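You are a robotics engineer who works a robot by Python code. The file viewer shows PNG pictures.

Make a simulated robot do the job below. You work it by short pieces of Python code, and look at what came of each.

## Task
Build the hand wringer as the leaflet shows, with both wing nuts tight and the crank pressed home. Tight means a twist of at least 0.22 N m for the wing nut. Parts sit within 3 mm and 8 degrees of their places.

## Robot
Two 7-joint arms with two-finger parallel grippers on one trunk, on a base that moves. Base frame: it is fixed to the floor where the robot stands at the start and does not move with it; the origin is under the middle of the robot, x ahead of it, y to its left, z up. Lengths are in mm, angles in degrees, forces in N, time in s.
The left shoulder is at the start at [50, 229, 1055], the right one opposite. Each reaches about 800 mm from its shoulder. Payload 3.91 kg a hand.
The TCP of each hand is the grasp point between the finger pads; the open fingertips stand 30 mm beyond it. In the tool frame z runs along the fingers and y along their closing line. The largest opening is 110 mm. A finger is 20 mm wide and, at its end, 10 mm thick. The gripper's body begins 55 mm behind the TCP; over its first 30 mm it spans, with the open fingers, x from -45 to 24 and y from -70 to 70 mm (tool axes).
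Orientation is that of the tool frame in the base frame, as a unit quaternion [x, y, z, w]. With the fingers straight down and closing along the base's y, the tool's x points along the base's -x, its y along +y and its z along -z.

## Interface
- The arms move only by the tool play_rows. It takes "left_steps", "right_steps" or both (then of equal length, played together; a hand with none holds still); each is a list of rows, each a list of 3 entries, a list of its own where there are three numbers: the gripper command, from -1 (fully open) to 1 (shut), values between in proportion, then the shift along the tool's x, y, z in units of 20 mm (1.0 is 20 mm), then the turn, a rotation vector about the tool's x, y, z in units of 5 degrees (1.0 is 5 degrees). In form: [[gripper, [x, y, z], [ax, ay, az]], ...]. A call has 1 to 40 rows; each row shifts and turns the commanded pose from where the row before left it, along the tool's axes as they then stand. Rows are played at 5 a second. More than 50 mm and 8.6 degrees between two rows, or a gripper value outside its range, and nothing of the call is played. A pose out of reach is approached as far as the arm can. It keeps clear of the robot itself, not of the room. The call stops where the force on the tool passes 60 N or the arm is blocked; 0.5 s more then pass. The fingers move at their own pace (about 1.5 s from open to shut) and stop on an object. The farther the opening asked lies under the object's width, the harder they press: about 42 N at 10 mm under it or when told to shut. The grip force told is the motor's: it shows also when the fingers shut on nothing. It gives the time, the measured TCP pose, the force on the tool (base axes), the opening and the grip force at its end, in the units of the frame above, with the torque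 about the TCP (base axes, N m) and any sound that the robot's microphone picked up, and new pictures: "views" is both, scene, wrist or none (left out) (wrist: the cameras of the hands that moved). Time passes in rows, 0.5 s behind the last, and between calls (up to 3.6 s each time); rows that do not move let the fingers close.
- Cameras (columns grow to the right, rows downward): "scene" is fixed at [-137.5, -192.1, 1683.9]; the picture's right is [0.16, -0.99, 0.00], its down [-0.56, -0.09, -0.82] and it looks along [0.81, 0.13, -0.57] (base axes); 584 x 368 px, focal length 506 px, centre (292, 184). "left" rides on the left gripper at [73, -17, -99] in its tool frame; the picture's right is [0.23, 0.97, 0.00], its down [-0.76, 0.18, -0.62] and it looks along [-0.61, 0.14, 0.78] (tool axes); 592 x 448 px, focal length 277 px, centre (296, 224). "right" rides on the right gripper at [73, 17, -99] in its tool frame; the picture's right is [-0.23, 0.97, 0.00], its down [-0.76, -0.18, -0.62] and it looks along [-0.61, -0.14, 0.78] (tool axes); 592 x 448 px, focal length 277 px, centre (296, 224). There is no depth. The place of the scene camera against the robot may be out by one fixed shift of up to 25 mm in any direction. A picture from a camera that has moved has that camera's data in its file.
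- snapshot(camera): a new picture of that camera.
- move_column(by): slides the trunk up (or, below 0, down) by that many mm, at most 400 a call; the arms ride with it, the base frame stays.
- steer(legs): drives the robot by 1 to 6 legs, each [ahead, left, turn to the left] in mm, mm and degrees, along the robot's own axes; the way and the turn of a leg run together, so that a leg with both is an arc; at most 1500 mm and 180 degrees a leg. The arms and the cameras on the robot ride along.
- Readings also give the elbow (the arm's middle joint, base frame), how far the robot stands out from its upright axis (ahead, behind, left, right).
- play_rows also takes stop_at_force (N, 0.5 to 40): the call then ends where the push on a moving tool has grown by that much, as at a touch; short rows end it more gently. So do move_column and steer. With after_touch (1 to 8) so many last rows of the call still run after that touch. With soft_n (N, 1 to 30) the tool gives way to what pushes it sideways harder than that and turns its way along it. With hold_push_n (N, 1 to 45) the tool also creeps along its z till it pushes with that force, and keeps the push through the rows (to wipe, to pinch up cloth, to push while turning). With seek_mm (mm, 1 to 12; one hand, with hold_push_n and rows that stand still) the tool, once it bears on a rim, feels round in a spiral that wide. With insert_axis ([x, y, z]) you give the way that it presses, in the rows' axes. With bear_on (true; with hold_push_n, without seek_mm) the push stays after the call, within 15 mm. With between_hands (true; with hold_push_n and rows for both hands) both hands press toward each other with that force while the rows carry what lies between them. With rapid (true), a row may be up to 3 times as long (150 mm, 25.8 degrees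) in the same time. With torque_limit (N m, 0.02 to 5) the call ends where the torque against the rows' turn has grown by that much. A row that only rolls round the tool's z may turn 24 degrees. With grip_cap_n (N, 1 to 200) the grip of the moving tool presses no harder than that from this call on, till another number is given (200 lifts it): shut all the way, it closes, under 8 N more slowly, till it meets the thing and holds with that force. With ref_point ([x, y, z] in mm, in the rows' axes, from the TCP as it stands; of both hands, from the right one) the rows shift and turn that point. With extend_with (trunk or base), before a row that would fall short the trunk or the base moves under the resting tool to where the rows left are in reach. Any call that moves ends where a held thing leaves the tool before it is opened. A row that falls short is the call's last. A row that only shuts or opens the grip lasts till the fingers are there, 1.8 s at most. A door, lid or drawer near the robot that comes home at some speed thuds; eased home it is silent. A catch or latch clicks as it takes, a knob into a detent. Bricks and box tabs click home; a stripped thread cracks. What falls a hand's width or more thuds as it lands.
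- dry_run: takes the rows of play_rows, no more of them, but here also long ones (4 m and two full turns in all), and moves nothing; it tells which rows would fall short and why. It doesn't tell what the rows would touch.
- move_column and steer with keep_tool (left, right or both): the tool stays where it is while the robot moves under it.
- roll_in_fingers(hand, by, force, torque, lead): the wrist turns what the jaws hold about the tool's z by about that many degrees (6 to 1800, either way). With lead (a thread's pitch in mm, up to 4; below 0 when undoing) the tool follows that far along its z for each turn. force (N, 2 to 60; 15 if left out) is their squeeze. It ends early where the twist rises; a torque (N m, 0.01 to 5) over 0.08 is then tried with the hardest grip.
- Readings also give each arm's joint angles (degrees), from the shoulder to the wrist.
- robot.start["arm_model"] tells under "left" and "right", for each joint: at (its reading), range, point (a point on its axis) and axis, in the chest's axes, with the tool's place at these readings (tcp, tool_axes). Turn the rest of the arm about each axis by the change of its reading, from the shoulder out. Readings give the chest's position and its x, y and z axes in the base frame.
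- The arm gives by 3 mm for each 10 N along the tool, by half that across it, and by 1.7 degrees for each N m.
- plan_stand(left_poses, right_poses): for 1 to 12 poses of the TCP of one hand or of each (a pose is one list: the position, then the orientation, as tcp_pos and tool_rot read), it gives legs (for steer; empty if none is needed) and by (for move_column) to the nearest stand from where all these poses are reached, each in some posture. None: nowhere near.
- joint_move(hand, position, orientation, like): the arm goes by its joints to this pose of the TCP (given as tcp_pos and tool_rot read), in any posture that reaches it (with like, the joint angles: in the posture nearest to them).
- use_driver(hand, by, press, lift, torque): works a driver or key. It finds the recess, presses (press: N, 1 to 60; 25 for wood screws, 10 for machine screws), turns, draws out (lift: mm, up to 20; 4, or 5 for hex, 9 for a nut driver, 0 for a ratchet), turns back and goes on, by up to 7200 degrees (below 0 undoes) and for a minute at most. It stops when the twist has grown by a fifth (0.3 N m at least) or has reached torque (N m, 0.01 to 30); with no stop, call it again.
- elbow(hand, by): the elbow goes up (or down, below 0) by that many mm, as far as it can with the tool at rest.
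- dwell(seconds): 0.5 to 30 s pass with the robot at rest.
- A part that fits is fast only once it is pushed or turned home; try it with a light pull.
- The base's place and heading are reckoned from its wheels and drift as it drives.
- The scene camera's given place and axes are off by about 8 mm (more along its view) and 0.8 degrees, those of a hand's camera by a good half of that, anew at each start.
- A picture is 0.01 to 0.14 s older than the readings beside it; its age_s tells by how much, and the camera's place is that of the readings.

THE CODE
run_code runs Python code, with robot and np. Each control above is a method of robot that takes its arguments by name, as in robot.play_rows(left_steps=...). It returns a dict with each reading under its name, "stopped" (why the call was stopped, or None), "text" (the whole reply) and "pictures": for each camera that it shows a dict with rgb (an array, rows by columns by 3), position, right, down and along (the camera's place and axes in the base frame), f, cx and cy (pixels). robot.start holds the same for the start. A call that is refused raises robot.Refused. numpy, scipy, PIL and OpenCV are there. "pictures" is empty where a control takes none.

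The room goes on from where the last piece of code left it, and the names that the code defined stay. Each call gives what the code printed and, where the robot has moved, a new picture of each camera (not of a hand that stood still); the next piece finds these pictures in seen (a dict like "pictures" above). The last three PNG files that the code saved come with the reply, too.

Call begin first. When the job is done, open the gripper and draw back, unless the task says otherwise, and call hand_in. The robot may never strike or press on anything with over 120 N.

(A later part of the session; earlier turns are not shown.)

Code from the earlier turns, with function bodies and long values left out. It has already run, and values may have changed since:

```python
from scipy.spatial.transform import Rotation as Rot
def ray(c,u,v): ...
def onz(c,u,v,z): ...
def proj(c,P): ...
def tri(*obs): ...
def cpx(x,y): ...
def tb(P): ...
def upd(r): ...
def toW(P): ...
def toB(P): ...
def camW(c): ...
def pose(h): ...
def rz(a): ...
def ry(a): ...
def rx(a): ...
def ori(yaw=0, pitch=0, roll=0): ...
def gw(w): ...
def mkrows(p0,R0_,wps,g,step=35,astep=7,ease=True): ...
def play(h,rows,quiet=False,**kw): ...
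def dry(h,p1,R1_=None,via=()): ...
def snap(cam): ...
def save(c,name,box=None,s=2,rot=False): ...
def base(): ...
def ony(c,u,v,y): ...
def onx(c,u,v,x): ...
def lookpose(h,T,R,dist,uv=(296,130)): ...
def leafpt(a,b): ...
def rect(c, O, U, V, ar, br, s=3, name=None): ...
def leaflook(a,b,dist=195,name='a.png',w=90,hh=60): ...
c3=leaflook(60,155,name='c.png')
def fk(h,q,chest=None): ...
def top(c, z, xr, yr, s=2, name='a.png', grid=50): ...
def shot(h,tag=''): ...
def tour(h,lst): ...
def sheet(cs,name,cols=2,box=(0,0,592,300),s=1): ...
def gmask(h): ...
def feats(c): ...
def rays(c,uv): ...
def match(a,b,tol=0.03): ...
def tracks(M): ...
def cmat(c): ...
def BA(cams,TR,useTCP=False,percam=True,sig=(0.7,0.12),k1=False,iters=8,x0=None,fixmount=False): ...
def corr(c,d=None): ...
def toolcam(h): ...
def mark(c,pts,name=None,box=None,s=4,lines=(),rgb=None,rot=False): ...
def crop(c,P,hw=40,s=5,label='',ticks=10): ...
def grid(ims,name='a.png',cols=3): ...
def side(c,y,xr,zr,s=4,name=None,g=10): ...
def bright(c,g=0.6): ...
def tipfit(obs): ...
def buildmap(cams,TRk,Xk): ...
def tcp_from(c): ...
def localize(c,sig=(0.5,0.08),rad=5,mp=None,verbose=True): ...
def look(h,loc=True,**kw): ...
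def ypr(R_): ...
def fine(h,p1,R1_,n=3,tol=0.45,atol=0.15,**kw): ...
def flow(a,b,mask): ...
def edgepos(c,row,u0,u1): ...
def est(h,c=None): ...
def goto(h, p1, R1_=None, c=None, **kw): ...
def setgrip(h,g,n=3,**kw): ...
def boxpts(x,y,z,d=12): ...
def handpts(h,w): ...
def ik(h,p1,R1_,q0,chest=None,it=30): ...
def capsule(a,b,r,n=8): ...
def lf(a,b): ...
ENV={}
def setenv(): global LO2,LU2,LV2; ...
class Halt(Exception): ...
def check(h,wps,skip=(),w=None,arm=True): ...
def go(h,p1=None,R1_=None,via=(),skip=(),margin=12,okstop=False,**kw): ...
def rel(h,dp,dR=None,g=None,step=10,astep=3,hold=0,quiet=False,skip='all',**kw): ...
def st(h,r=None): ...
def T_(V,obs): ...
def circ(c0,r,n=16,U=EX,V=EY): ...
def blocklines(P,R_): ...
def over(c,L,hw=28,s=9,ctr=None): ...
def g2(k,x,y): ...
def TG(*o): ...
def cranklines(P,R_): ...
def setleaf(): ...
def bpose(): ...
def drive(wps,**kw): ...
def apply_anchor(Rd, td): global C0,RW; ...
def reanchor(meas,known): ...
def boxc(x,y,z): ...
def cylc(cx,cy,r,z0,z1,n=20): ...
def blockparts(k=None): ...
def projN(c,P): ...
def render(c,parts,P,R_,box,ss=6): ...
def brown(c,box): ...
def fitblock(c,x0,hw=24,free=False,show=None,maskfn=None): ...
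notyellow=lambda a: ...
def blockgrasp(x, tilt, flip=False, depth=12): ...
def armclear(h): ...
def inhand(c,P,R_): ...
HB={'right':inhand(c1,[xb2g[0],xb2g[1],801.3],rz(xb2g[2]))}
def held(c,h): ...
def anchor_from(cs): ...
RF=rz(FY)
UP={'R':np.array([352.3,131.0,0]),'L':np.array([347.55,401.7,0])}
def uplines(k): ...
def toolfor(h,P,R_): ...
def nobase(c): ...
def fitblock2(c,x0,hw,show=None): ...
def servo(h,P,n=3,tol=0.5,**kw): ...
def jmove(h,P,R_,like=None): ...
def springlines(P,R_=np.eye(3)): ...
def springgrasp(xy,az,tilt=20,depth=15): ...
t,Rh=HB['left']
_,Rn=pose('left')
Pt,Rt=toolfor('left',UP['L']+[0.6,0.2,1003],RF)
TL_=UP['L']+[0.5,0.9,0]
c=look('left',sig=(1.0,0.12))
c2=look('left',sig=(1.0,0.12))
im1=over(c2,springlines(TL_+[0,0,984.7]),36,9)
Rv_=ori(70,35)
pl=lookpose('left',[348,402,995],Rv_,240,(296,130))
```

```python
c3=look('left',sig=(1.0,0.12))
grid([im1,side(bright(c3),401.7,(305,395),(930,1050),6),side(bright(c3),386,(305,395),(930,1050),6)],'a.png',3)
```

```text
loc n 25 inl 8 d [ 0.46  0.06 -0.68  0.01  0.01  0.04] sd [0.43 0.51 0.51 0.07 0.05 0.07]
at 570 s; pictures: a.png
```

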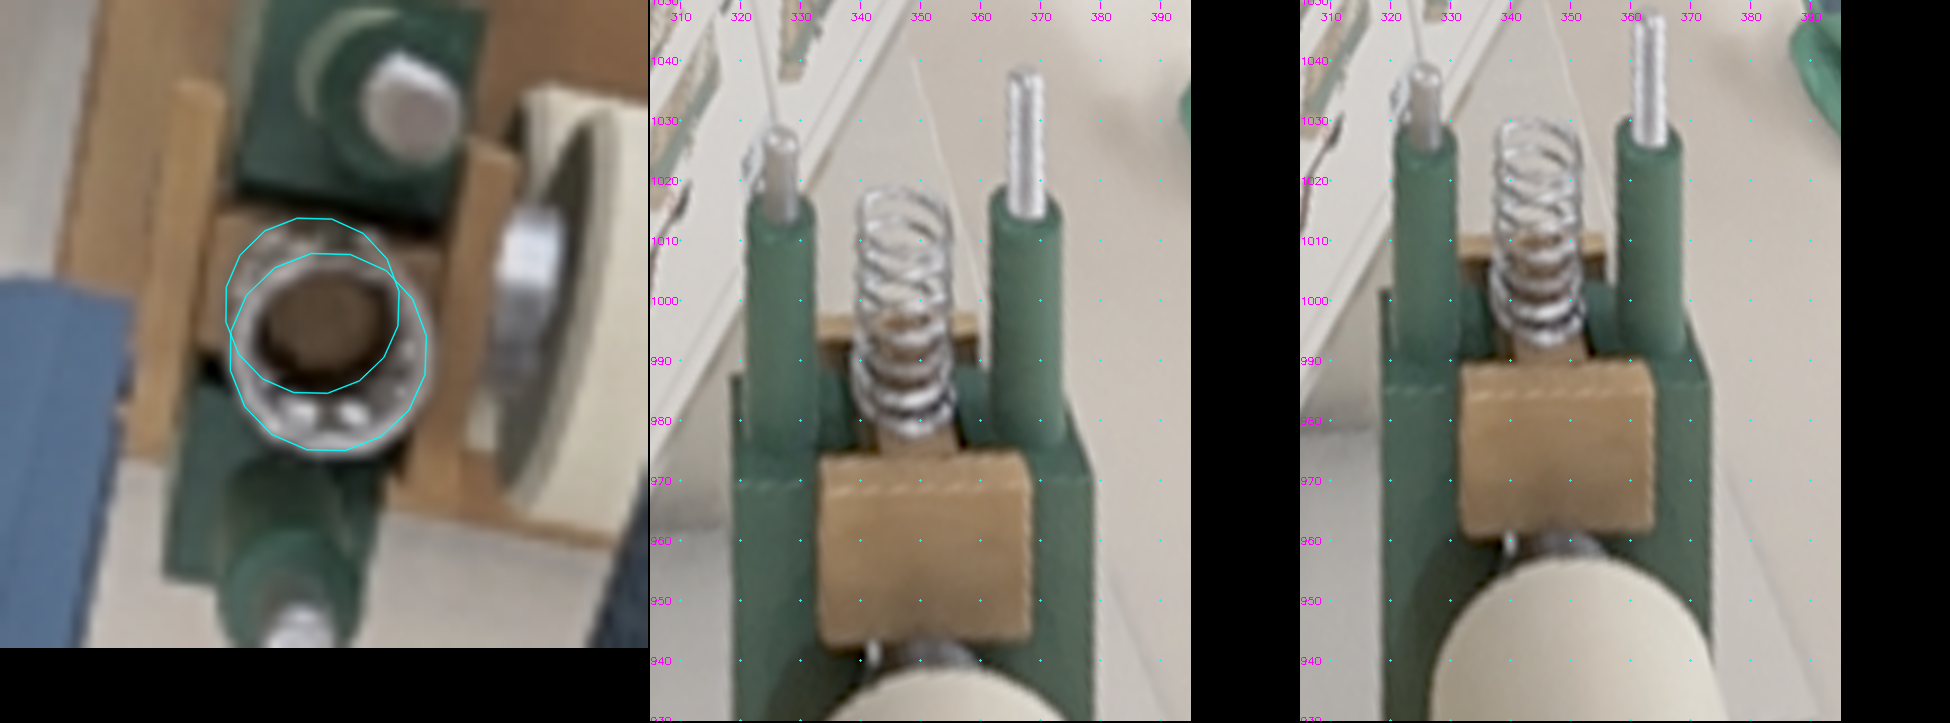

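```python
for k in('R','L'): ENV['up'+k]=np.vstack([ENV['up'+k],boxpts((UP[k][0]-8,UP[k][0]+8),(UP[k][1]-8,UP[k][1]+8),(985,1015),6)])
r=go('left',[260,450,1170],ori(130,5),step=20,skip=('other',))
r=go('left',[170,720,1130],ori(200,0),step=25,g=gw(72));armclear('left')
Rb_=ori(270.8,0)
Pp=np.array([162.4,820,838]);Pd=np.array([348.4,351.7,1040])
wp=[([162,820,1050],Rb_),(Pp,Rb_),([162,820,1130],Rb_),([170,500,1150],Rb_),([348,352,1120],Rb_)]
dry('left',Pd,Rb_,via=wp)
```

```text
clearance {'upL': 58} arm {}
left pos [ 262.2  452.5 1169.6] ypr [130.2   4.9   0.1] F [-0.4  0.5 -0.2] T [0.02 0.02 0.01] w 110.0 gf 0.1 q [104.  17. -91.  87. -75.  98.  20.]
left pos [ 168.2  718.2 1132.2] ypr [-160.2   -0.     0. ] F [-0.2 -0.5 -0.1] T [ 0.02 -0.01  0.01] w 74.4 gf 0.0 q [106.  74. -96. 123. -81.  96.  68.]
 elbow [ -45.  928. 1290.] wrist [ 168.  719. 1322.] axis distances {}
27 every row is in reach
at 575 s; pictures: scene, left
```

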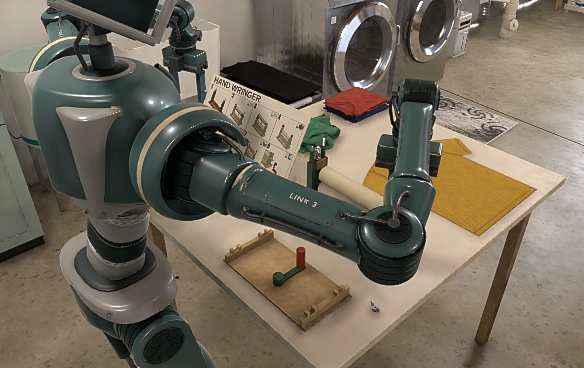

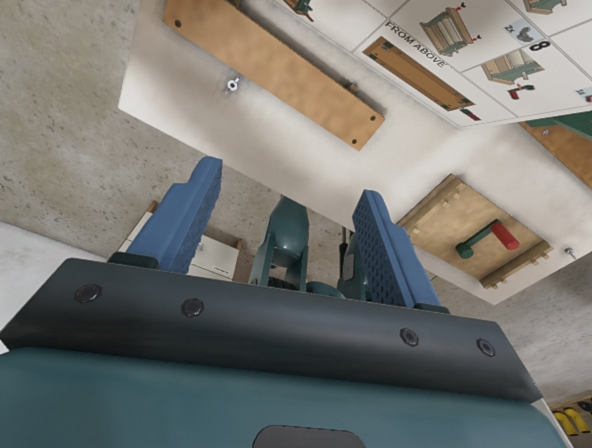

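```python
ENV['nut1']=boxpts((93,127),(769,803),(801,818),6)
r=go('left',[162,820,890],Rb_,via=[([162,790,1050],Rb_)],step=20,hold=2,g=gw(70));armclear('left')
c=look('left',sig=(1.0,0.12));print(c['tcpv'],ypr(c['Rv']))
top(c,825,(90,240),(700,910),4,'a.png',10);
```

```text
clearance {'leaflet': 34, 'bar': 35, 'nut1': 42, 'table': 58} arm {}
left pos [162.3 820.2 887.8] ypr [-89.4  -0.1   0.2] F [ 0.2 -0.2  0.8] T [ 0.03 -0.    0.02] w 70.4 gf 0.1 q [  78.   77. -113.  105. -103.   58.  122.]
 elbow [ -64.  933. 1240.] wrist [ 161.  819. 1076.] axis distances {}
loc n 2 inl 2 d [ 0.06  0.02 -0.07  0.01 -0.03  0.  ] sd [0.98 1.   0.98 0.11 0.07 0.11]
[162.03 819.88 887.18] [-89.44  -0.     0.16]
at 580 s; pictures: scene, left, a.png
```

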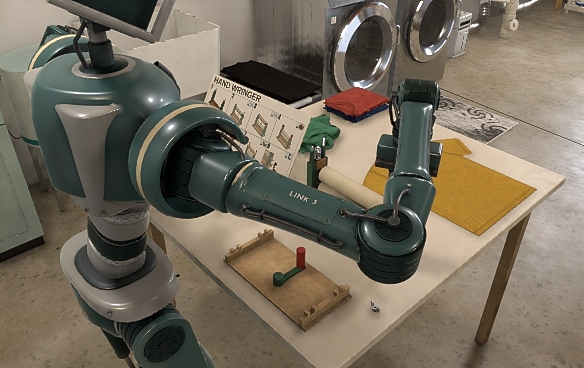

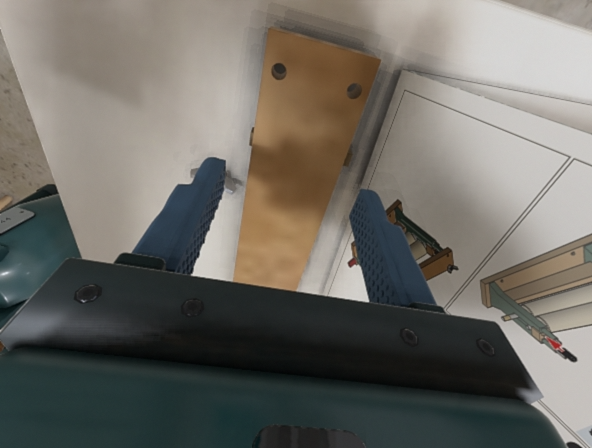

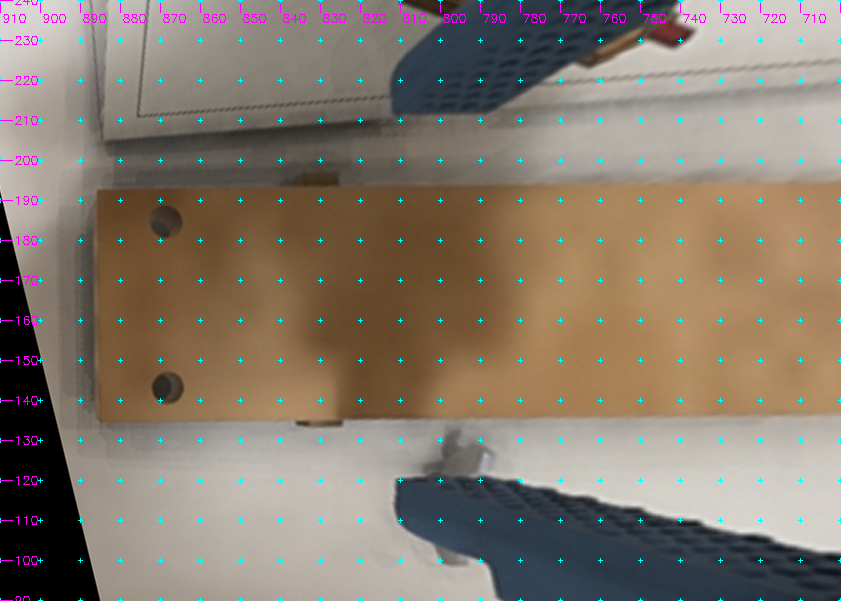

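```python
r=rel('left',np.array([164.5,819,843])-c['tcpv'],dR=rz(0.15),step=6,hold=2,stop_at_force=4)
c=look('left',loc=False);print(est('left',c)[0])
e=np.array([164.5,819,841.8])-est('left',c)[0]
r=rel('left',e,step=1,hold=2,stop_at_force=3,okstop=True)
r=setgrip('left',1,grip_cap_n=200)
cg=look('left',loc=False);print(est('left',cg)[0],ypr(cg['Rv']))
r=rel('left',[0,0,45],step=5,hold=3)
c2=look('left',loc=False)
grid([crop(k,(335,85),80,5,'',20) for k in(cg,c2)],'a.png',2)
```

```text
left pos [163.  818.1 843.3] ypr [-89.4  -0.1   0.2] F [ 0.4 -0.6 -0.5] T [0. 0. 0.] w 70.4 gf 0.2 q [  74.   71. -116.   99. -104.   51.  123.]
[163.61 818.38 843.48]
left pos [164.8 820.2 842.3] ypr [-89.4  -0.1   0.2] F [-0.7 -0.8  0.9] T [-0.01 -0.01  0.  ] w 70.4 gf 0.1 q [  74.   71. -116.   98. -104.   50.  123.]
left pos [164.9 820.2 842.4] ypr [-89.    0.1   0.1] F [0.2 0.2 0.3] T [ 0.08  0.04 -0.03] w 57.2 gf 41.3 q [  74.   71. -116.   98. -104.   50.  123.]
[164.33 820.17 842.1 ] [-89.04  -0.08   0.06]
left pos [165.1 820.1 886. ] ypr [-89.   -0.3   0.2] F [-0.1  0.2 -2.2] T [ 0.18 -0.01 -0.01] w 57.2 gf 41.7 q [  78.   76. -113.  104. -103.   58.  122.]
at 588 s; pictures: scene, left, a.png
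```

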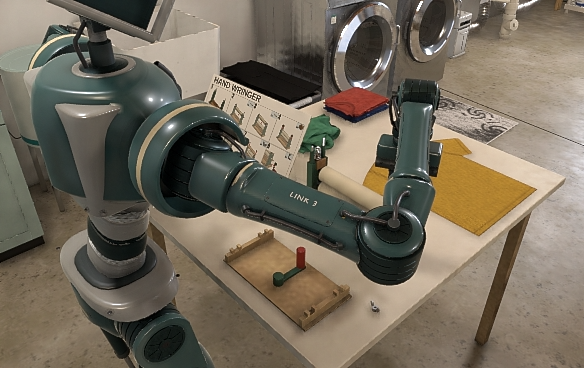

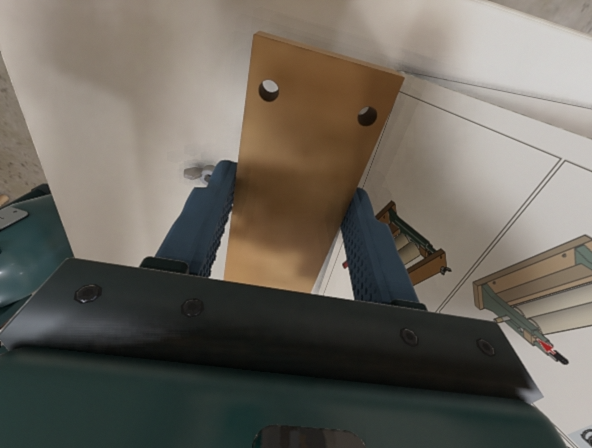

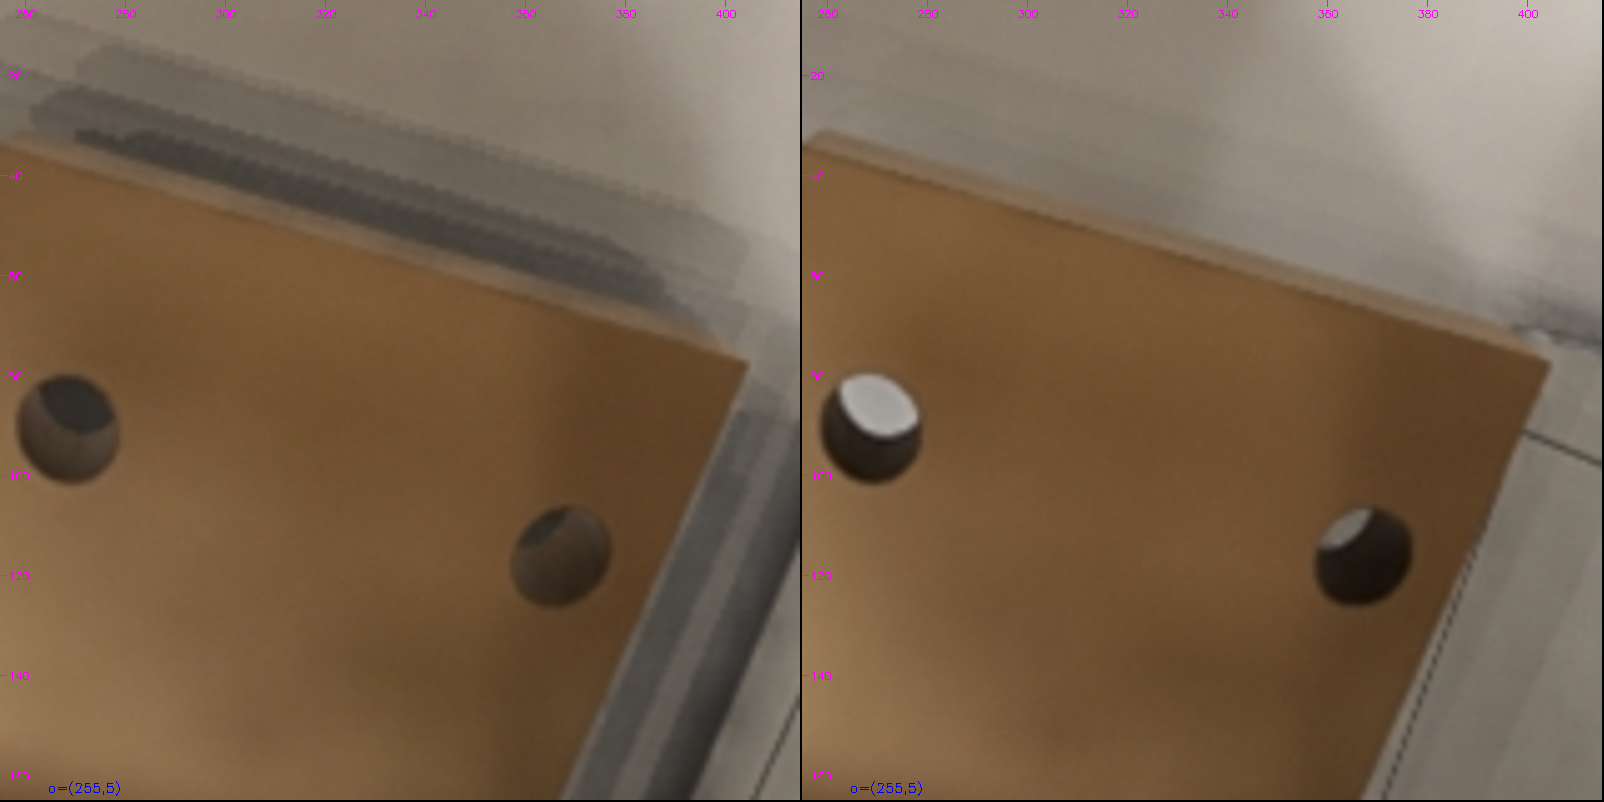

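```python
for z in(824,825,826,827):
    a=onz(cg,268.8,90.8,z);b=onz(cg,367.1,116.2,z);print(z,a,b,np.linalg.norm(a-b),np.degrees(np.arctan2(*(b-a)[[1,0]])))
zt=825.5;a=onz(cg,268.8,90.8,zt);b=onz(cg,367.1,116.2,zt)
HB['left']=inhand(cg,(a+b)/2-[0,0,14],rz(ypr(cg['Rv'])[0]+90));print(HB['left'][0])
def barlines(P,R_):
    L=[circ([sx*20.5,y,z],4) for sx in(-1,1) for y in(0,-270.8) for z in(0,14)]+[[(-29,17,14),(29,17,14),(29,-287.8,14),(-29,-287.8,14),(-29,17,14)]]
    return [[np.array(P)+R_@np.array(p_,float) for p_ in l] for l in L]
ENV.pop('bar',None)
r=go('left',[162,800,1130],None,step=15,skip=('nut1',))
Pt,Rt=toolfor('left',UP['L']+[0,0,1062],RF);print(Pt,ypr(Rt))
r=go('right',[200,-40,1130],ori(-120,0),step=25)
r=go('left',Pt,Rt,via=[([175,480,1140],None),([260,360,1120],None)],step=20,hold=3);armclear('left')
cl=look('left',sig=(1.0,0.12));print(held(cl,'left')[0],Rot.from_matrix(RF.T@held(cl,'left')[1]).as_rotvec(degrees=True))
```

```text
824 [142.56 868.53 824.  ] [184.06 868.95 824.  ] 41.498690716036634 0.578844078476331
825 [142.6  868.77 825.  ] [183.74 869.19 825.  ] 41.14846738635938 0.5788440784763375
826 [142.63 869.02 826.  ] [183.43 869.43 826.  ] 40.79824405668212 0.578844078476344
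827 [142.67 869.26 827.  ] [183.12 869.67 827.  ] 40.448020727004895 0.5788440784763501
[49.11  0.17 30.48]
 clearance {'leaflet': 44} arm {}
left pos [ 164.4  800.8 1132.5] ypr [-89.    0.2   0.1] F [ 0.  -0.5 -1.9] T [0.18 0.03 0.01] w 57.2 gf 41.7 q [ 99.  84. -89. 117. -84.  98. 123.]
[ 348.16  352.54 1092.41] [-89.05  -0.08   0.06]
right pos [ 199.7  -41.5 1129. ] ypr [-120.1   -0.1    0.2] F [-0.4  0.7  0.5] T [ 0.01  0.01 -0.03] w 30.6 gf 0.1 q [ 61.  85. -50. 106. -89. 102. -38.]
 clearance {'upL': 41} arm {}
left pos [ 345.7  353.2 1090. ] ypr [-89.3  -0.2  -0.2] F [-1.   1.  -1.2] T [ 0.15 -0.02  0.  ] w 57.2 gf 41.1 q [ 100.   -6. -106.   53.  -72.   82.  146.]
 elbow [ 161.  588. 1313.] wrist [ 346.  353. 1279.] axis distances {}
loc n 191 inl 171 d [ 0.38  0.41 -0.74 -0.09  0.04  0.05] sd [0.21 0.37 0.31 0.04 0.02 0.03]
[ 344.76  402.65 1058.75] [0.18 0.14 0.13]
at 601 s; pictures: scene, right, left
```

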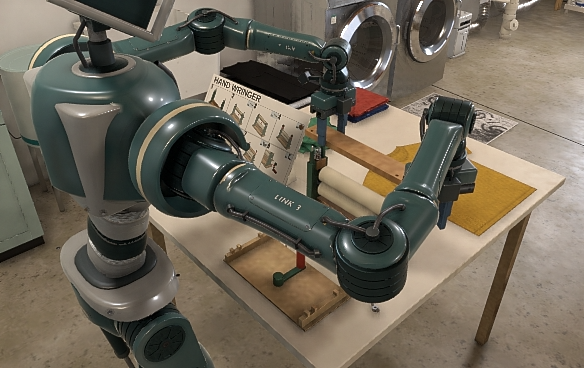

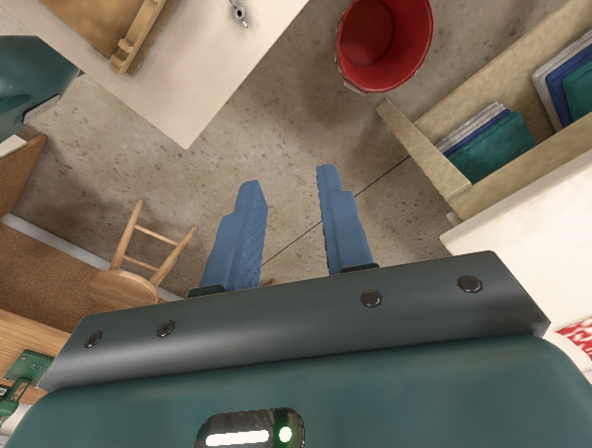

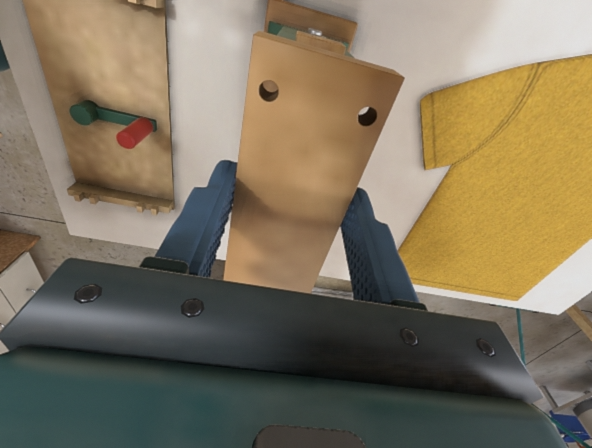

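```python
Rv_=ori(0,22)@rz(180);co=toolcam('right')['position'];pr_=np.array([372.7,131.5,1245])-Rv_@co;print(pr_)
ENV['heldbar']=boxpts((318,382),(112,420),(1035,1076),8)
r=go('right',pr_,Rv_,via=[([270,60,1150],ori(-160,-10))],step=20,hold=2,g=gw(90));armclear('right')
ENV.pop('heldbar')
cr=look('right',sig=(1.0,0.12));cl=look('left',sig=(1.0,0.12));print(cr['position'])
def showbar(cl,cr,name='a.png'):
    Pb,Rb=held(cl,'left');L=barlines(Pb,Rb)
    ims=[]
    for c_,k,yy in((cl,'L',0),(cr,'R',-270.8)):
        for sx in(1,-1):
            ctr=Pb+Rb@[sx*20.5,yy,7]
            stud=[circ(UP[k]+RF@[sx*20.4,0,1037.4 if sx>0 else 1027],3)]
            ims.append(over(c_,L+stud,20,12,ctr=ctr));
    for c_,k,yy in((cl,'L',0),(cr,'R',-270.8)):
        for sx in(1,-1):
            ims.append(over(c_,[],20,12,ctr=Pb+Rb@[sx*20.5,yy,7]))
    grid(ims,name,4);print('left end',Pb,'right end',Pb+Rb@[0,-270.8,0],'rot',Rot.from_matrix(RF.T@Rb).as_rotvec(degrees=True))
showbar(cl,cr)
```

```text
[ 339.4   151.78 1120.97]
 clearance {'heldbar': 13} arm {}
right pos [ 337.5  154.4 1121.5] ypr [-179.7  -21.6   -0.1] F [-0.5 -0.3 -0.2] T [-0.01  0.01  0.  ] w 90.1 gf 0.1 q [  68.   50.  -55.  105. -116.   95.   46.]
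 elbow [  71.  -47. 1198.] wrist [ 268.  156. 1298.] axis distances {}
loc n 172 inl 129 d [-0.57  0.42  0.83  0.04 -0.03  0.01] sd [0.31 0.35 0.28 0.02 0.02 0.02]
loc n 184 inl 161 d [ 0.49  0.33 -0.84 -0.08  0.04  0.05] sd [0.21 0.36 0.31 0.04 0.02 0.03]
[ 373.23  135.07 1244.57]
left end [ 344.71  402.58 1058.85] right end [ 349.89  131.83 1058.  ] rot [0.18 0.15 0.15]
at 604 s; pictures: scene, right, a.png
```

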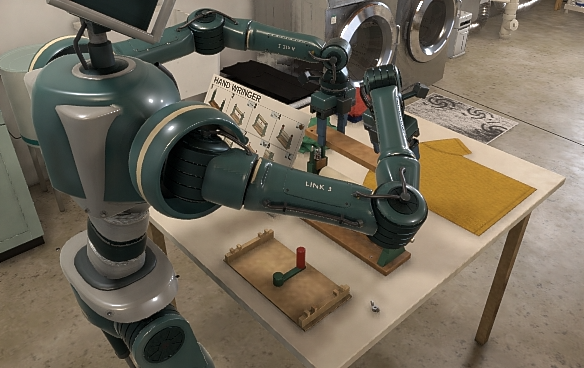

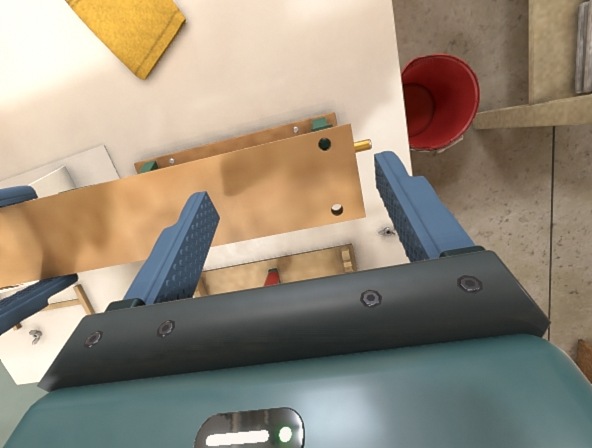

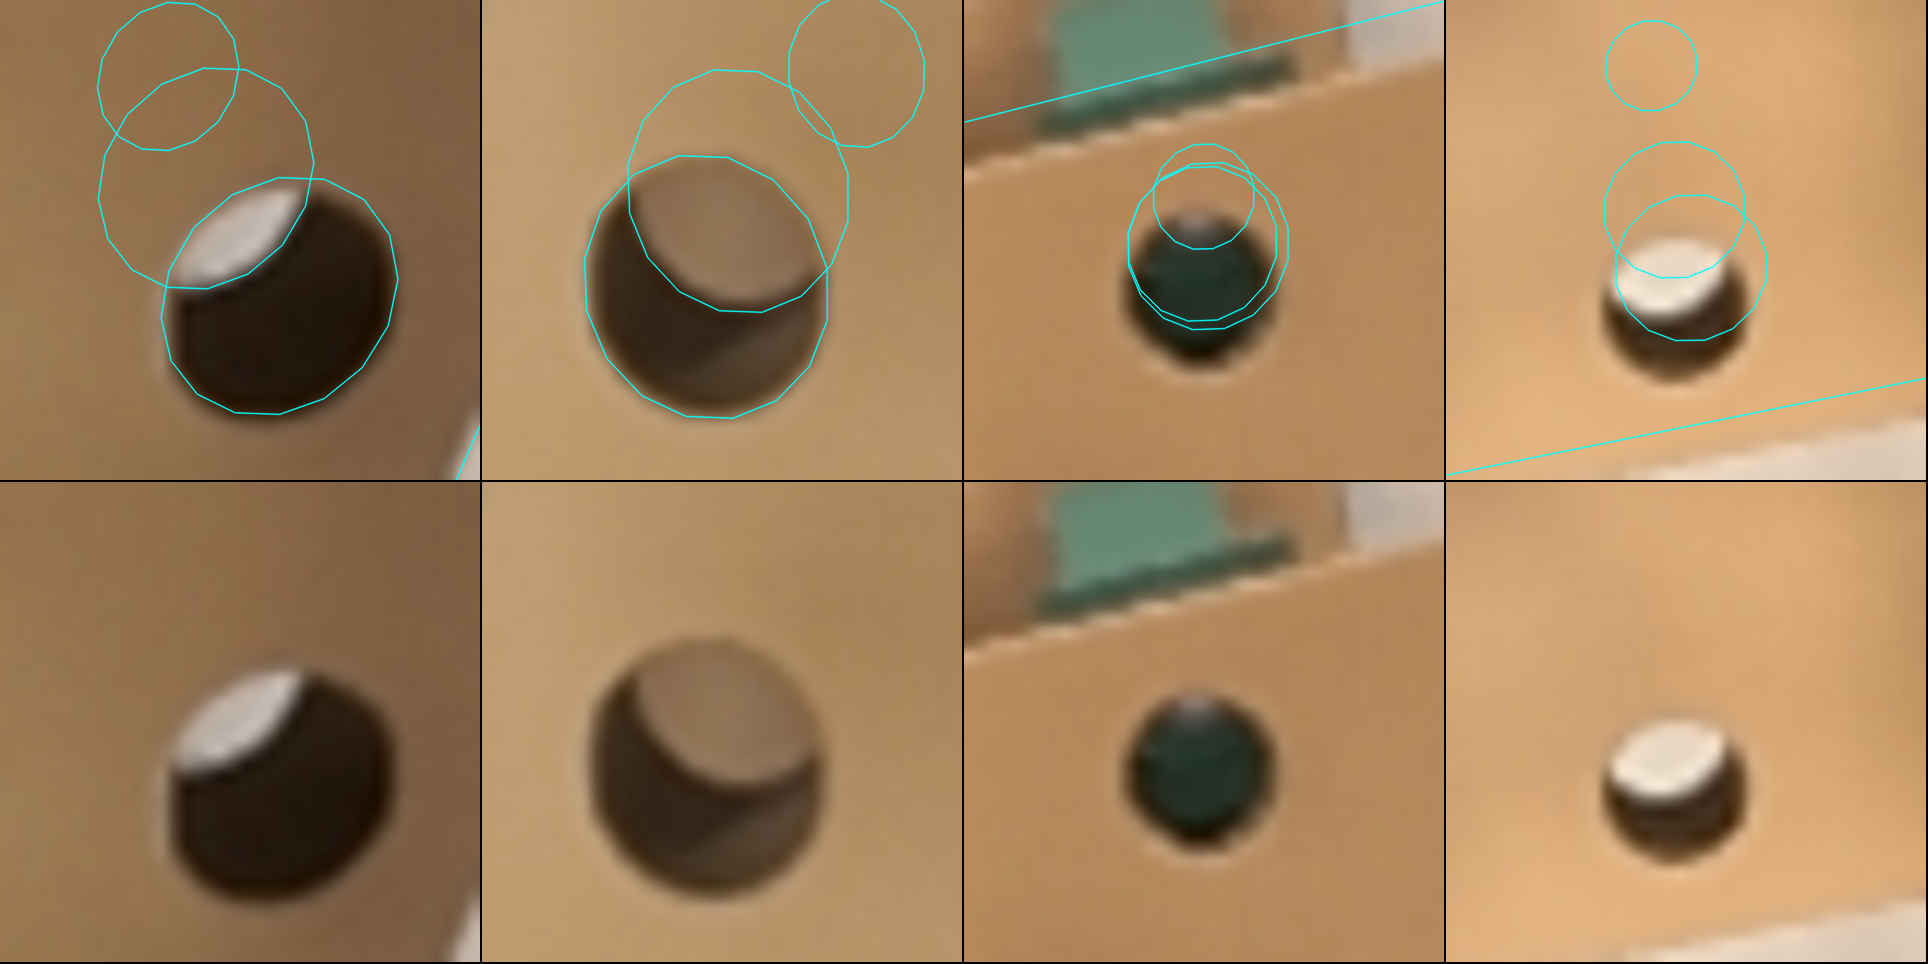

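```python
from scipy.ndimage import map_coordinates
from scipy.optimize import minimize
def findhole(c,P0,r=3.9,rad=4.5):
    im=c['rgb'].astype(float);t=np.linspace(0,2*np.pi,40,endpoint=False);U=np.c_[np.cos(t),np.sin(t),0*t]
    def smp(P):
        uv=projN(c,P)-0.5;return np.stack([map_coordinates(im[...,k],[uv[:,1],uv[:,0]],order=1) for k in range(3)],1)
    wood=np.median(smp(P0+U*7.5*[0.8,1.2,1]),0)
    def dev(P): return np.minimum(np.linalg.norm(smp(P)-wood,axis=1),90)
    def cost(d):
        P=P0+[d[0],d[1],0];return -(dev(P+U*(r-0.5))-dev(P+U*(r+0.5))).mean()
    G=[(a,b) for a in np.arange(-rad,rad+.1,0.6) for b in np.arange(-rad,rad+.1,0.6)];d0=min(G,key=cost)
    o=minimize(cost,d0,method='Nelder-Mead',options={'xatol':0.02,'fatol':0.02,'initial_simplex':np.array(d0)+[[0,0],[.3,0],[0,.3]]})
    return P0+[o.x[0],o.x[1],0],-o.fun
def barmeasure(show='a.png'):
    cr=look('right',sig=(1.0,0.12),verbose=False);cl=look('left',sig=(1.0,0.12),verbose=False)
    Pb,Rb=held(cl,'left');H={}
    for c_,k,yy in((cl,'L',0),(cr,'R',-270.8)):
        for sx in(1,-1): H[k,sx],q=findhole(c_,Pb+Rb@[sx*20.5,yy,14])
    eL=UP['L']-(H['L',1]+H['L',-1])/2;eR=UP['R']+RF@[20.45,0,0]-H['R',1]
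    print('z under L/R',Pb[2].round(1),(Pb+Rb@[0,-270.8,0])[2].round(1),'eL',eL[:2],'eR',eR[:2],'spacing L/R',np.linalg.norm(H['L',1]-H['L',-1]).round(2),np.linalg.norm(H['R',1]-H['R',-1]).round(2),'len',np.linalg.norm(H['L',1]-H['R',1]).round(2),'inl',cl['inl'],cr['inl'])
    if show:
        ims=[over(c_,[circ(H[k,sx],3.9),circ(UP[k]+RF@[sx*20.4,0,1037.4 if sx>0 else 1027],3)],18,12,ctr=H[k,sx]) for c_,k in((cl,'L'),(cr,'R')) for sx in(1,-1)]
        ims+=[over(c_,[],18,12,ctr=H[k,sx]) for c_,k in((cl,'L'),(cr,'R')) for sx in(1,-1)];grid(ims,show,4)
    return eL,eR,Pb,Rb,cl,cr
def barfix(eL,eR,dz=0,gain=0.9):
    ang=(eR[0]-eL[0])/270.8;ex_=eL[0]+ang*49;ey_=(eL[1]+eR[1])/2
    return rel('left',[ex_*gain,ey_*gain,dz],dR=rz(np.degrees(ang)*gain),hold=2,step=4,stop_at_force=3)
t,Rh=HB['left'];HB['left']=(t,Rh@rz(-0.42))
eL,eR,Pb,Rb,cl,cr=barmeasure(None)
barfix(eL,eR,dz=1043-Pb[2])
eL,eR,Pb,Rb,cl,cr=barmeasure()
```

```text
z under L/R 1058.8 1058.0 eL [ 2.6  -0.82] eR [ 4.39 -1.69] spacing L/R 41.0 40.95 len 269.81 inl 174 121
left pos [ 347.5  351.3 1073.9] ypr [-89.1  -0.2  -0.2] F [-0.8 -0.3 -1.9] T [0.15 0.04 0.02] w 57.2 gf 41.2 q [  98.   -7. -107.   52.  -72.   82.  146.]
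z under L/R 1043.2 1042.5 eL [1.07 1.06] eR [2.52 0.52] spacing L/R 41.13 41.48 len 270.1 inl 192 130
at 606 s; pictures: scene, left, a.png
```

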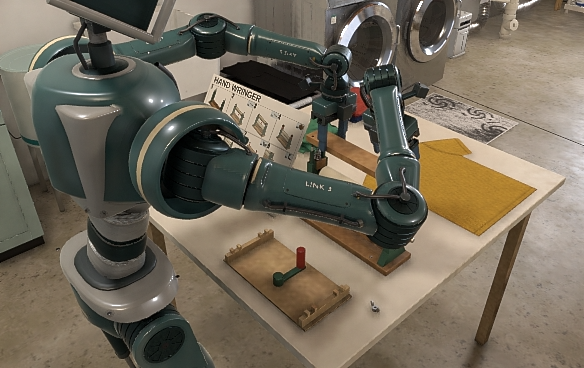

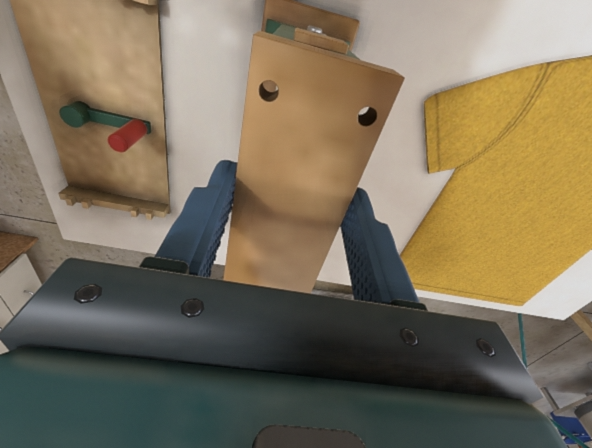

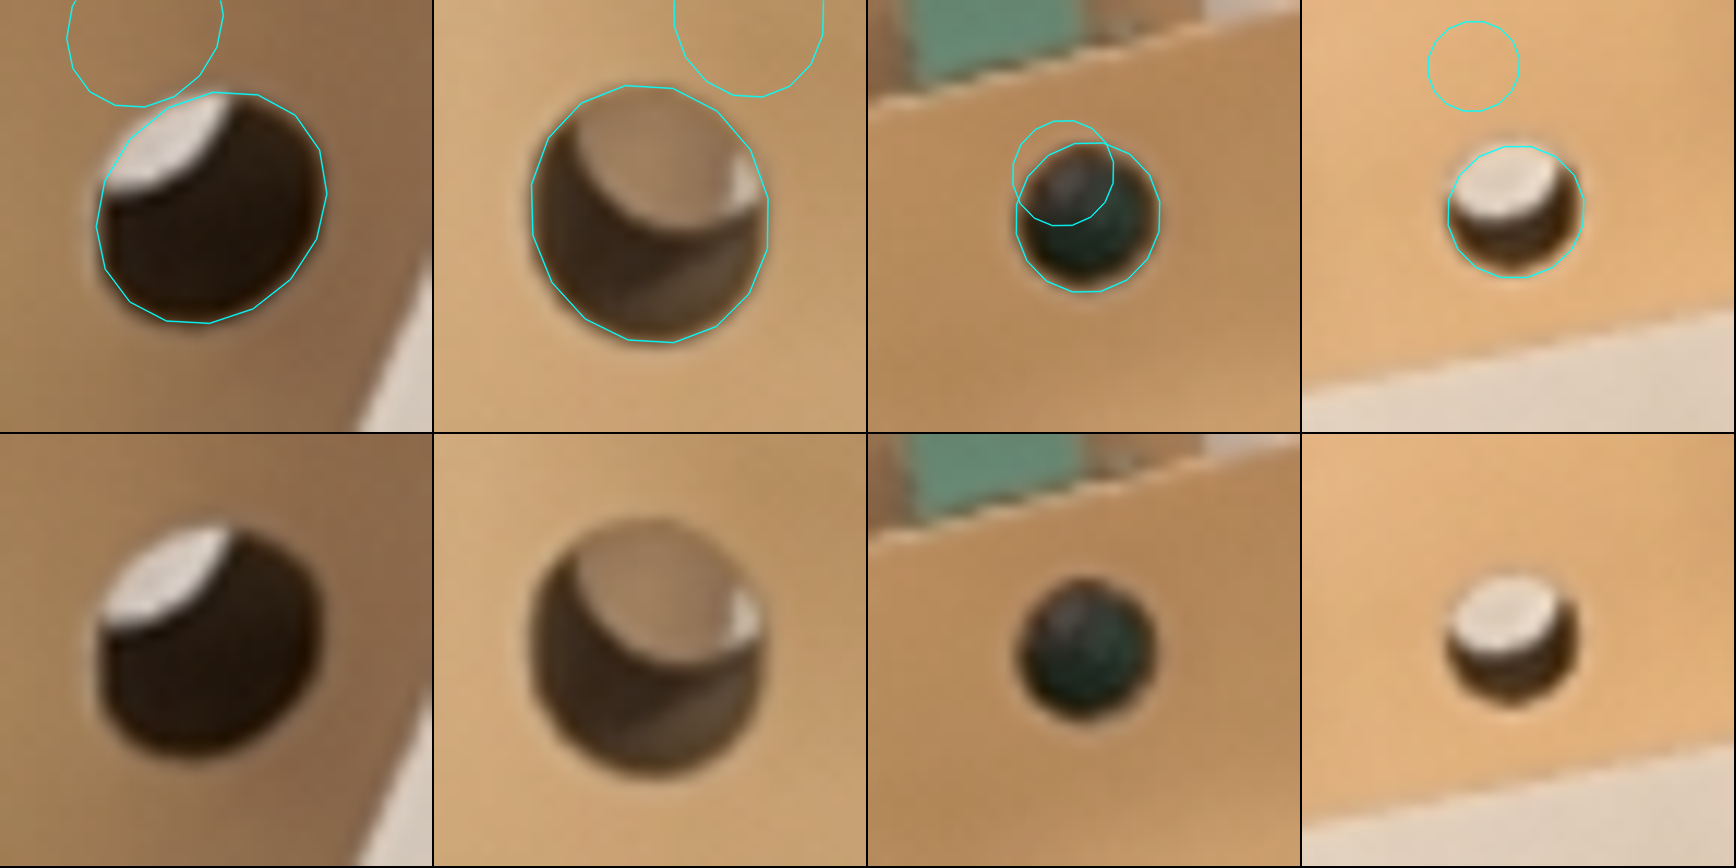

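```python
for i in range(5):
    barfix(eL,eR,dz=np.clip(1040.5-Pb[2],-2,1),gain=0.8)
    eL,eR,Pb,Rb,cl,cr=barmeasure()
    if max(abs(eL[0]),abs(eR[0]),abs(eL[1]+eR[1])/2)<0.55: break
```

```text
left pos [ 348.4  352.  1072.2] ypr [-88.5  -0.5  -0.2] F [-0.9 -0.7 -2.4] T [0.15 0.03 0.01] w 57.2 gf 42.0 q [  98.   -7. -107.   51.  -72.   82.  146.]
z under L/R 1041.4 1039.4 eL [-0.2  -0.02] eR [-0.85 -0.48] spacing L/R 41.15 41.28 len 270.4 inl 177 111
left pos [ 348.5  351.6 1071.7] ypr [-88.7  -0.5  -0.2] F [-0.5  0.5 -1.9] T [ 0.19 -0.   -0.01] w 57.2 gf 42.4 q [  98.   -7. -107.   51.  -72.   82.  146.]
z under L/R 1040.8 1038.8 eL [-0.36  0.08] eR [-0.93 -0.8 ] spacing L/R 41.03 41.1 len 270.03 inl 178 128
left pos [ 348.   350.6 1071.2] ypr [-88.7  -0.5  -0.2] F [-0.7  0.2 -2.6] T [0.13 0.01 0.01] w 57.2 gf 42.1 q [  98.   -8. -107.   51.  -72.   82.  146.]
z under L/R 1040.2 1038.1 eL [-0.21  1.38] eR [-0.87  0.64] spacing L/R 41.13 41.04 len 270.13 inl 179 120
left pos [ 348.7  351.4 1072. ] ypr [-89.2   0.1  -0.1] F [ 0.4 -0.5 -2.5] T [ 0.17 -0.01  0.  ] w 57.2 gf 41.9 q [  98.   -7. -107.   52.  -72.   81.  146.]
z under L/R 1041.2 1041.3 eL [-0.74 -0.36] eR [ 1.22 -0.79] spacing L/R 41.07 41.41 len 270.22 inl 185 130
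left pos [ 349.2  351.1 1071.1] ypr [-88.5  -0.3   0. ] F [ 0.2 -0.4 -2.5] T [ 0.17  0.01 -0.01] w 57.2 gf 41.6 q [  98.   -8. -107.   51.  -72.   82.  146.]
z under L/R 1040.4 1038.9 eL [-0.38  1.06] eR [-1.16  0.41] spacing L/R 41.13 41.17 len 270.21 inl 173 122
at 610 s; pictures: scene, left, a.png
```

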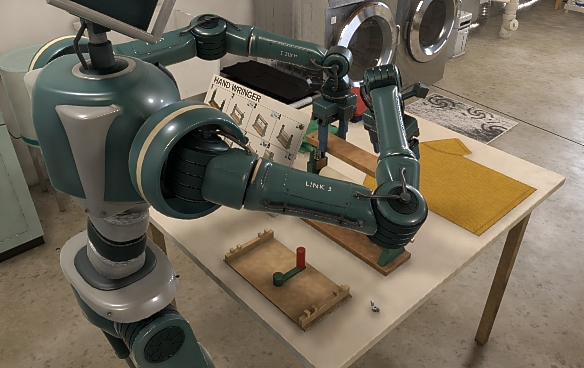

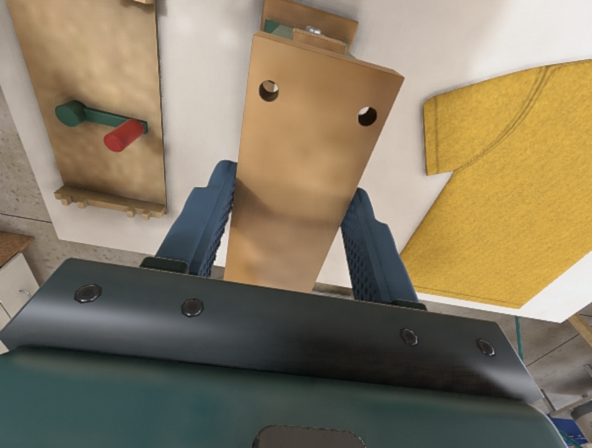

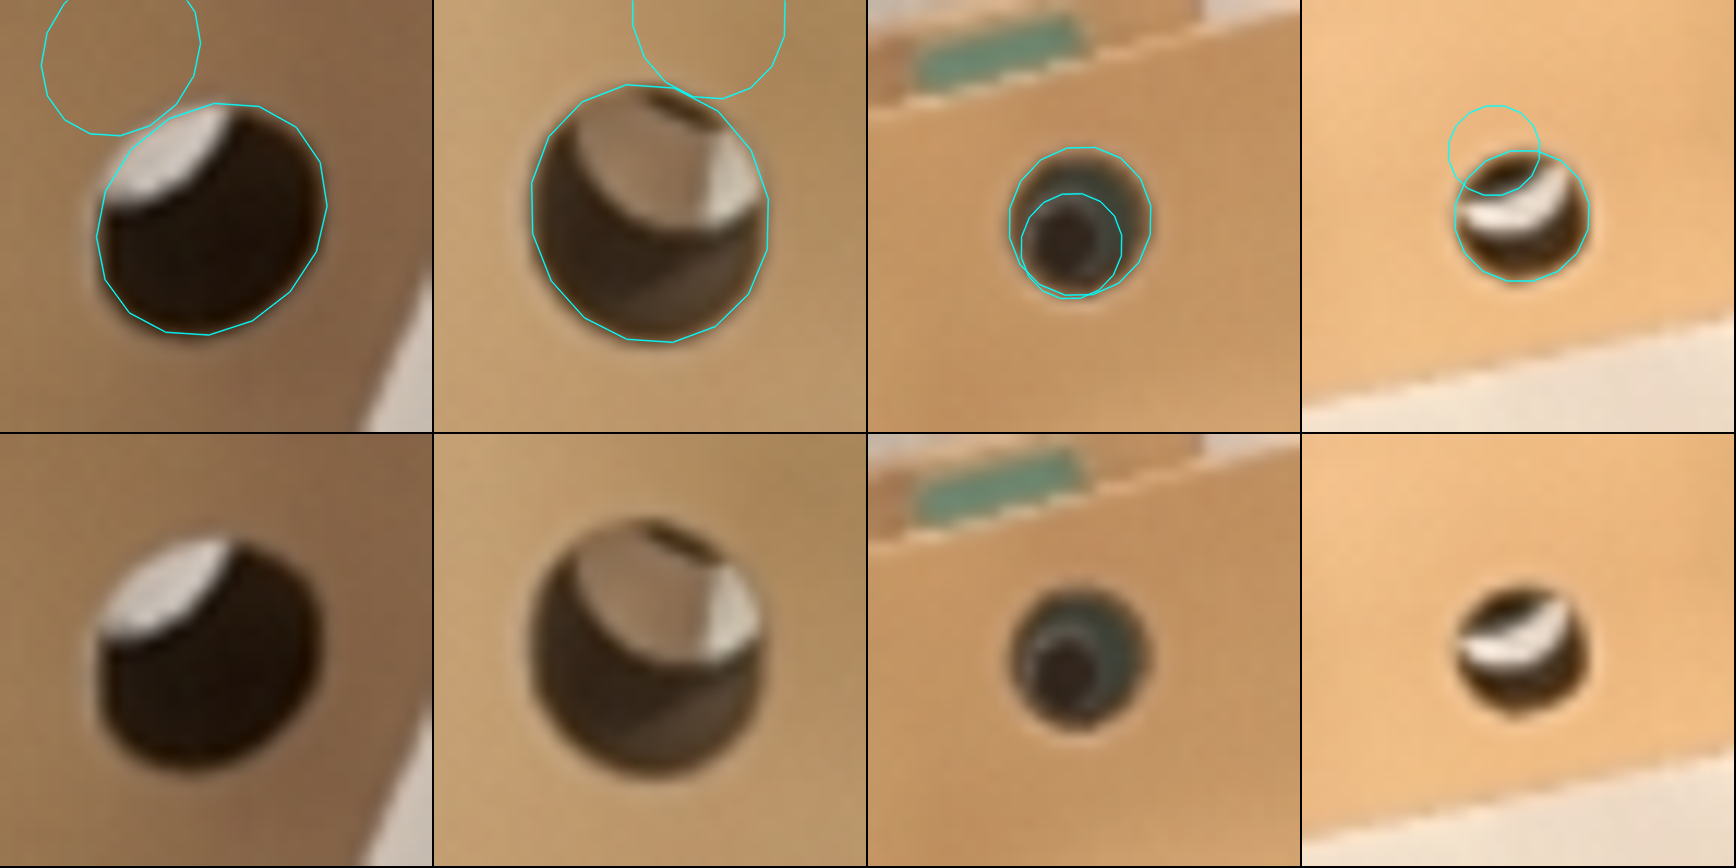

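```python
r=rel('left',[-0.7,0.7,-1.5],hold=2,stop_at_force=3,okstop=True)
eL,eR,Pb,Rb,cl,cr=barmeasure(None)
if not r['stopped']:
    r=rel('left',[0,0,-7],step=0.8,hold=2,stop_at_force=3,okstop=True)
    eL,eR,Pb,Rb,cl,cr=barmeasure()
```

```text
left pos [ 348.7  352.2 1068.1] ypr [-88.5  -0.3   0. ] F [-0.5 -0.4 -2.3] T [ 0.17  0.02 -0.01] w 57.2 gf 41.5 q [  98.   -7. -107.   51.  -73.   81.  146.]
z under L/R 1037.1 1035.8 eL [-0.02 -0.01] eR [-0.4 -0.9] spacing L/R 41.46 41.08 len 269.88 inl 166 129
left pos [ 348.   352.2 1068.4] ypr [-88.5  -0.4   0.1] F [ 2.1 -1.  -2.8] T [ 0.13 -0.08 -0.05] w 57.2 gf 42.0 q [  98.   -7. -107.   52.  -73.   81.  146.]
    stopped in row 3 (left hand): the force on the tool changed by as much as was asked; the commanded pose now lies on the row's line, as far along as the tool got
z under L/R 1037.4 1036.2 eL [0.71 0.07] eR [ 0.42 -0.48] spacing L/R 41.53 41.18 len 270.18 inl 168 126
at 612 s; pictures: scene, a.png
```

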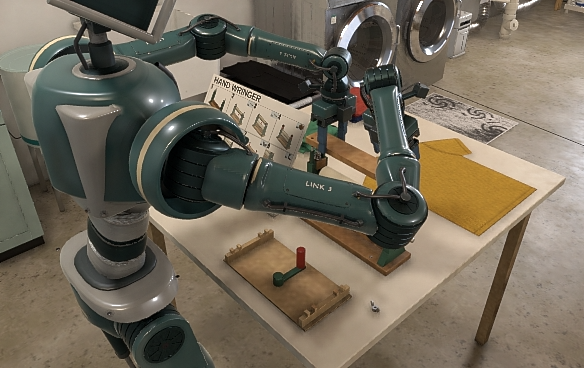

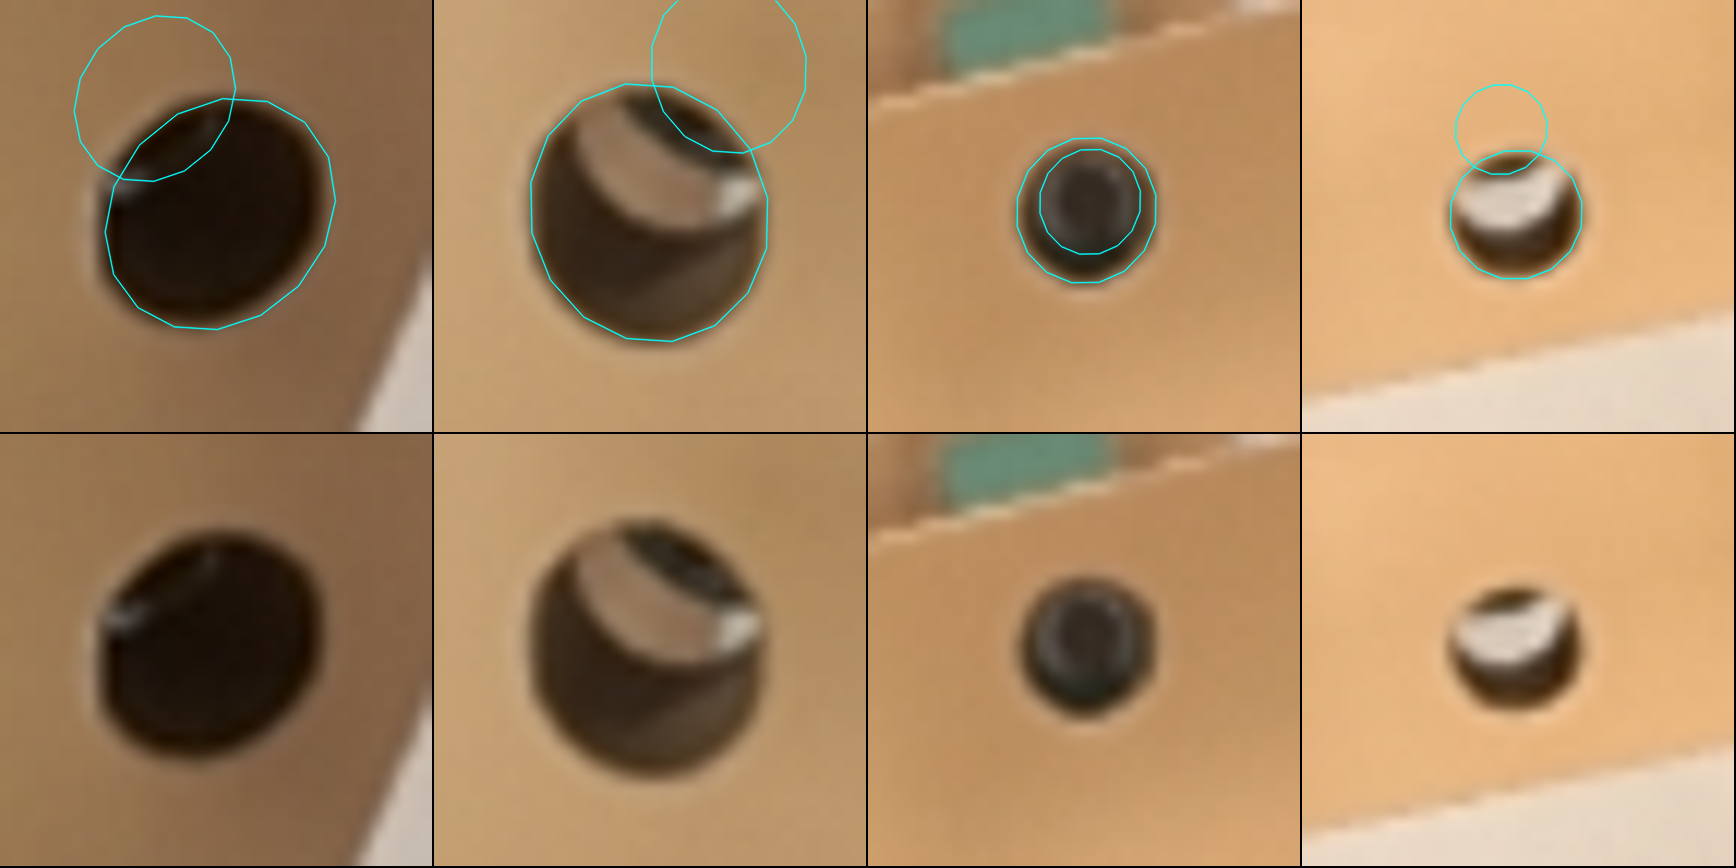

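```python
r=rel('left',[0.8,-0.2,0],hold=3)
r=rel('left',[0,0,-7],step=0.8,hold=3,stop_at_force=5,okstop=True)
eL,eR,Pb,Rb,cl,cr=barmeasure()
```

```text
left pos [ 348.7  351.7 1068.8] ypr [-88.5  -0.4   0.1] F [ 1.8 -0.1 -2.3] T [ 0.19 -0.06 -0.04] w 57.2 gf 41.8 q [  98.   -7. -107.   52.  -73.   81.  146.]
left pos [ 349.2  351.6 1060.7] ypr [-88.5  -0.4   0.1] F [ 2.2  0.2 -1.2] T [ 0.12 -0.04 -0.06] w 57.2 gf 42.3 q [  97.   -7. -108.   52.  -73.   80.  146.]
z under L/R 1030.2 1029.1 eL [0.51 0.58] eR [ 0.03 -0.72] spacing L/R 41.34 41.13 len 269.54 inl 174 119
at 616 s; pictures: scene, left, a.png
```

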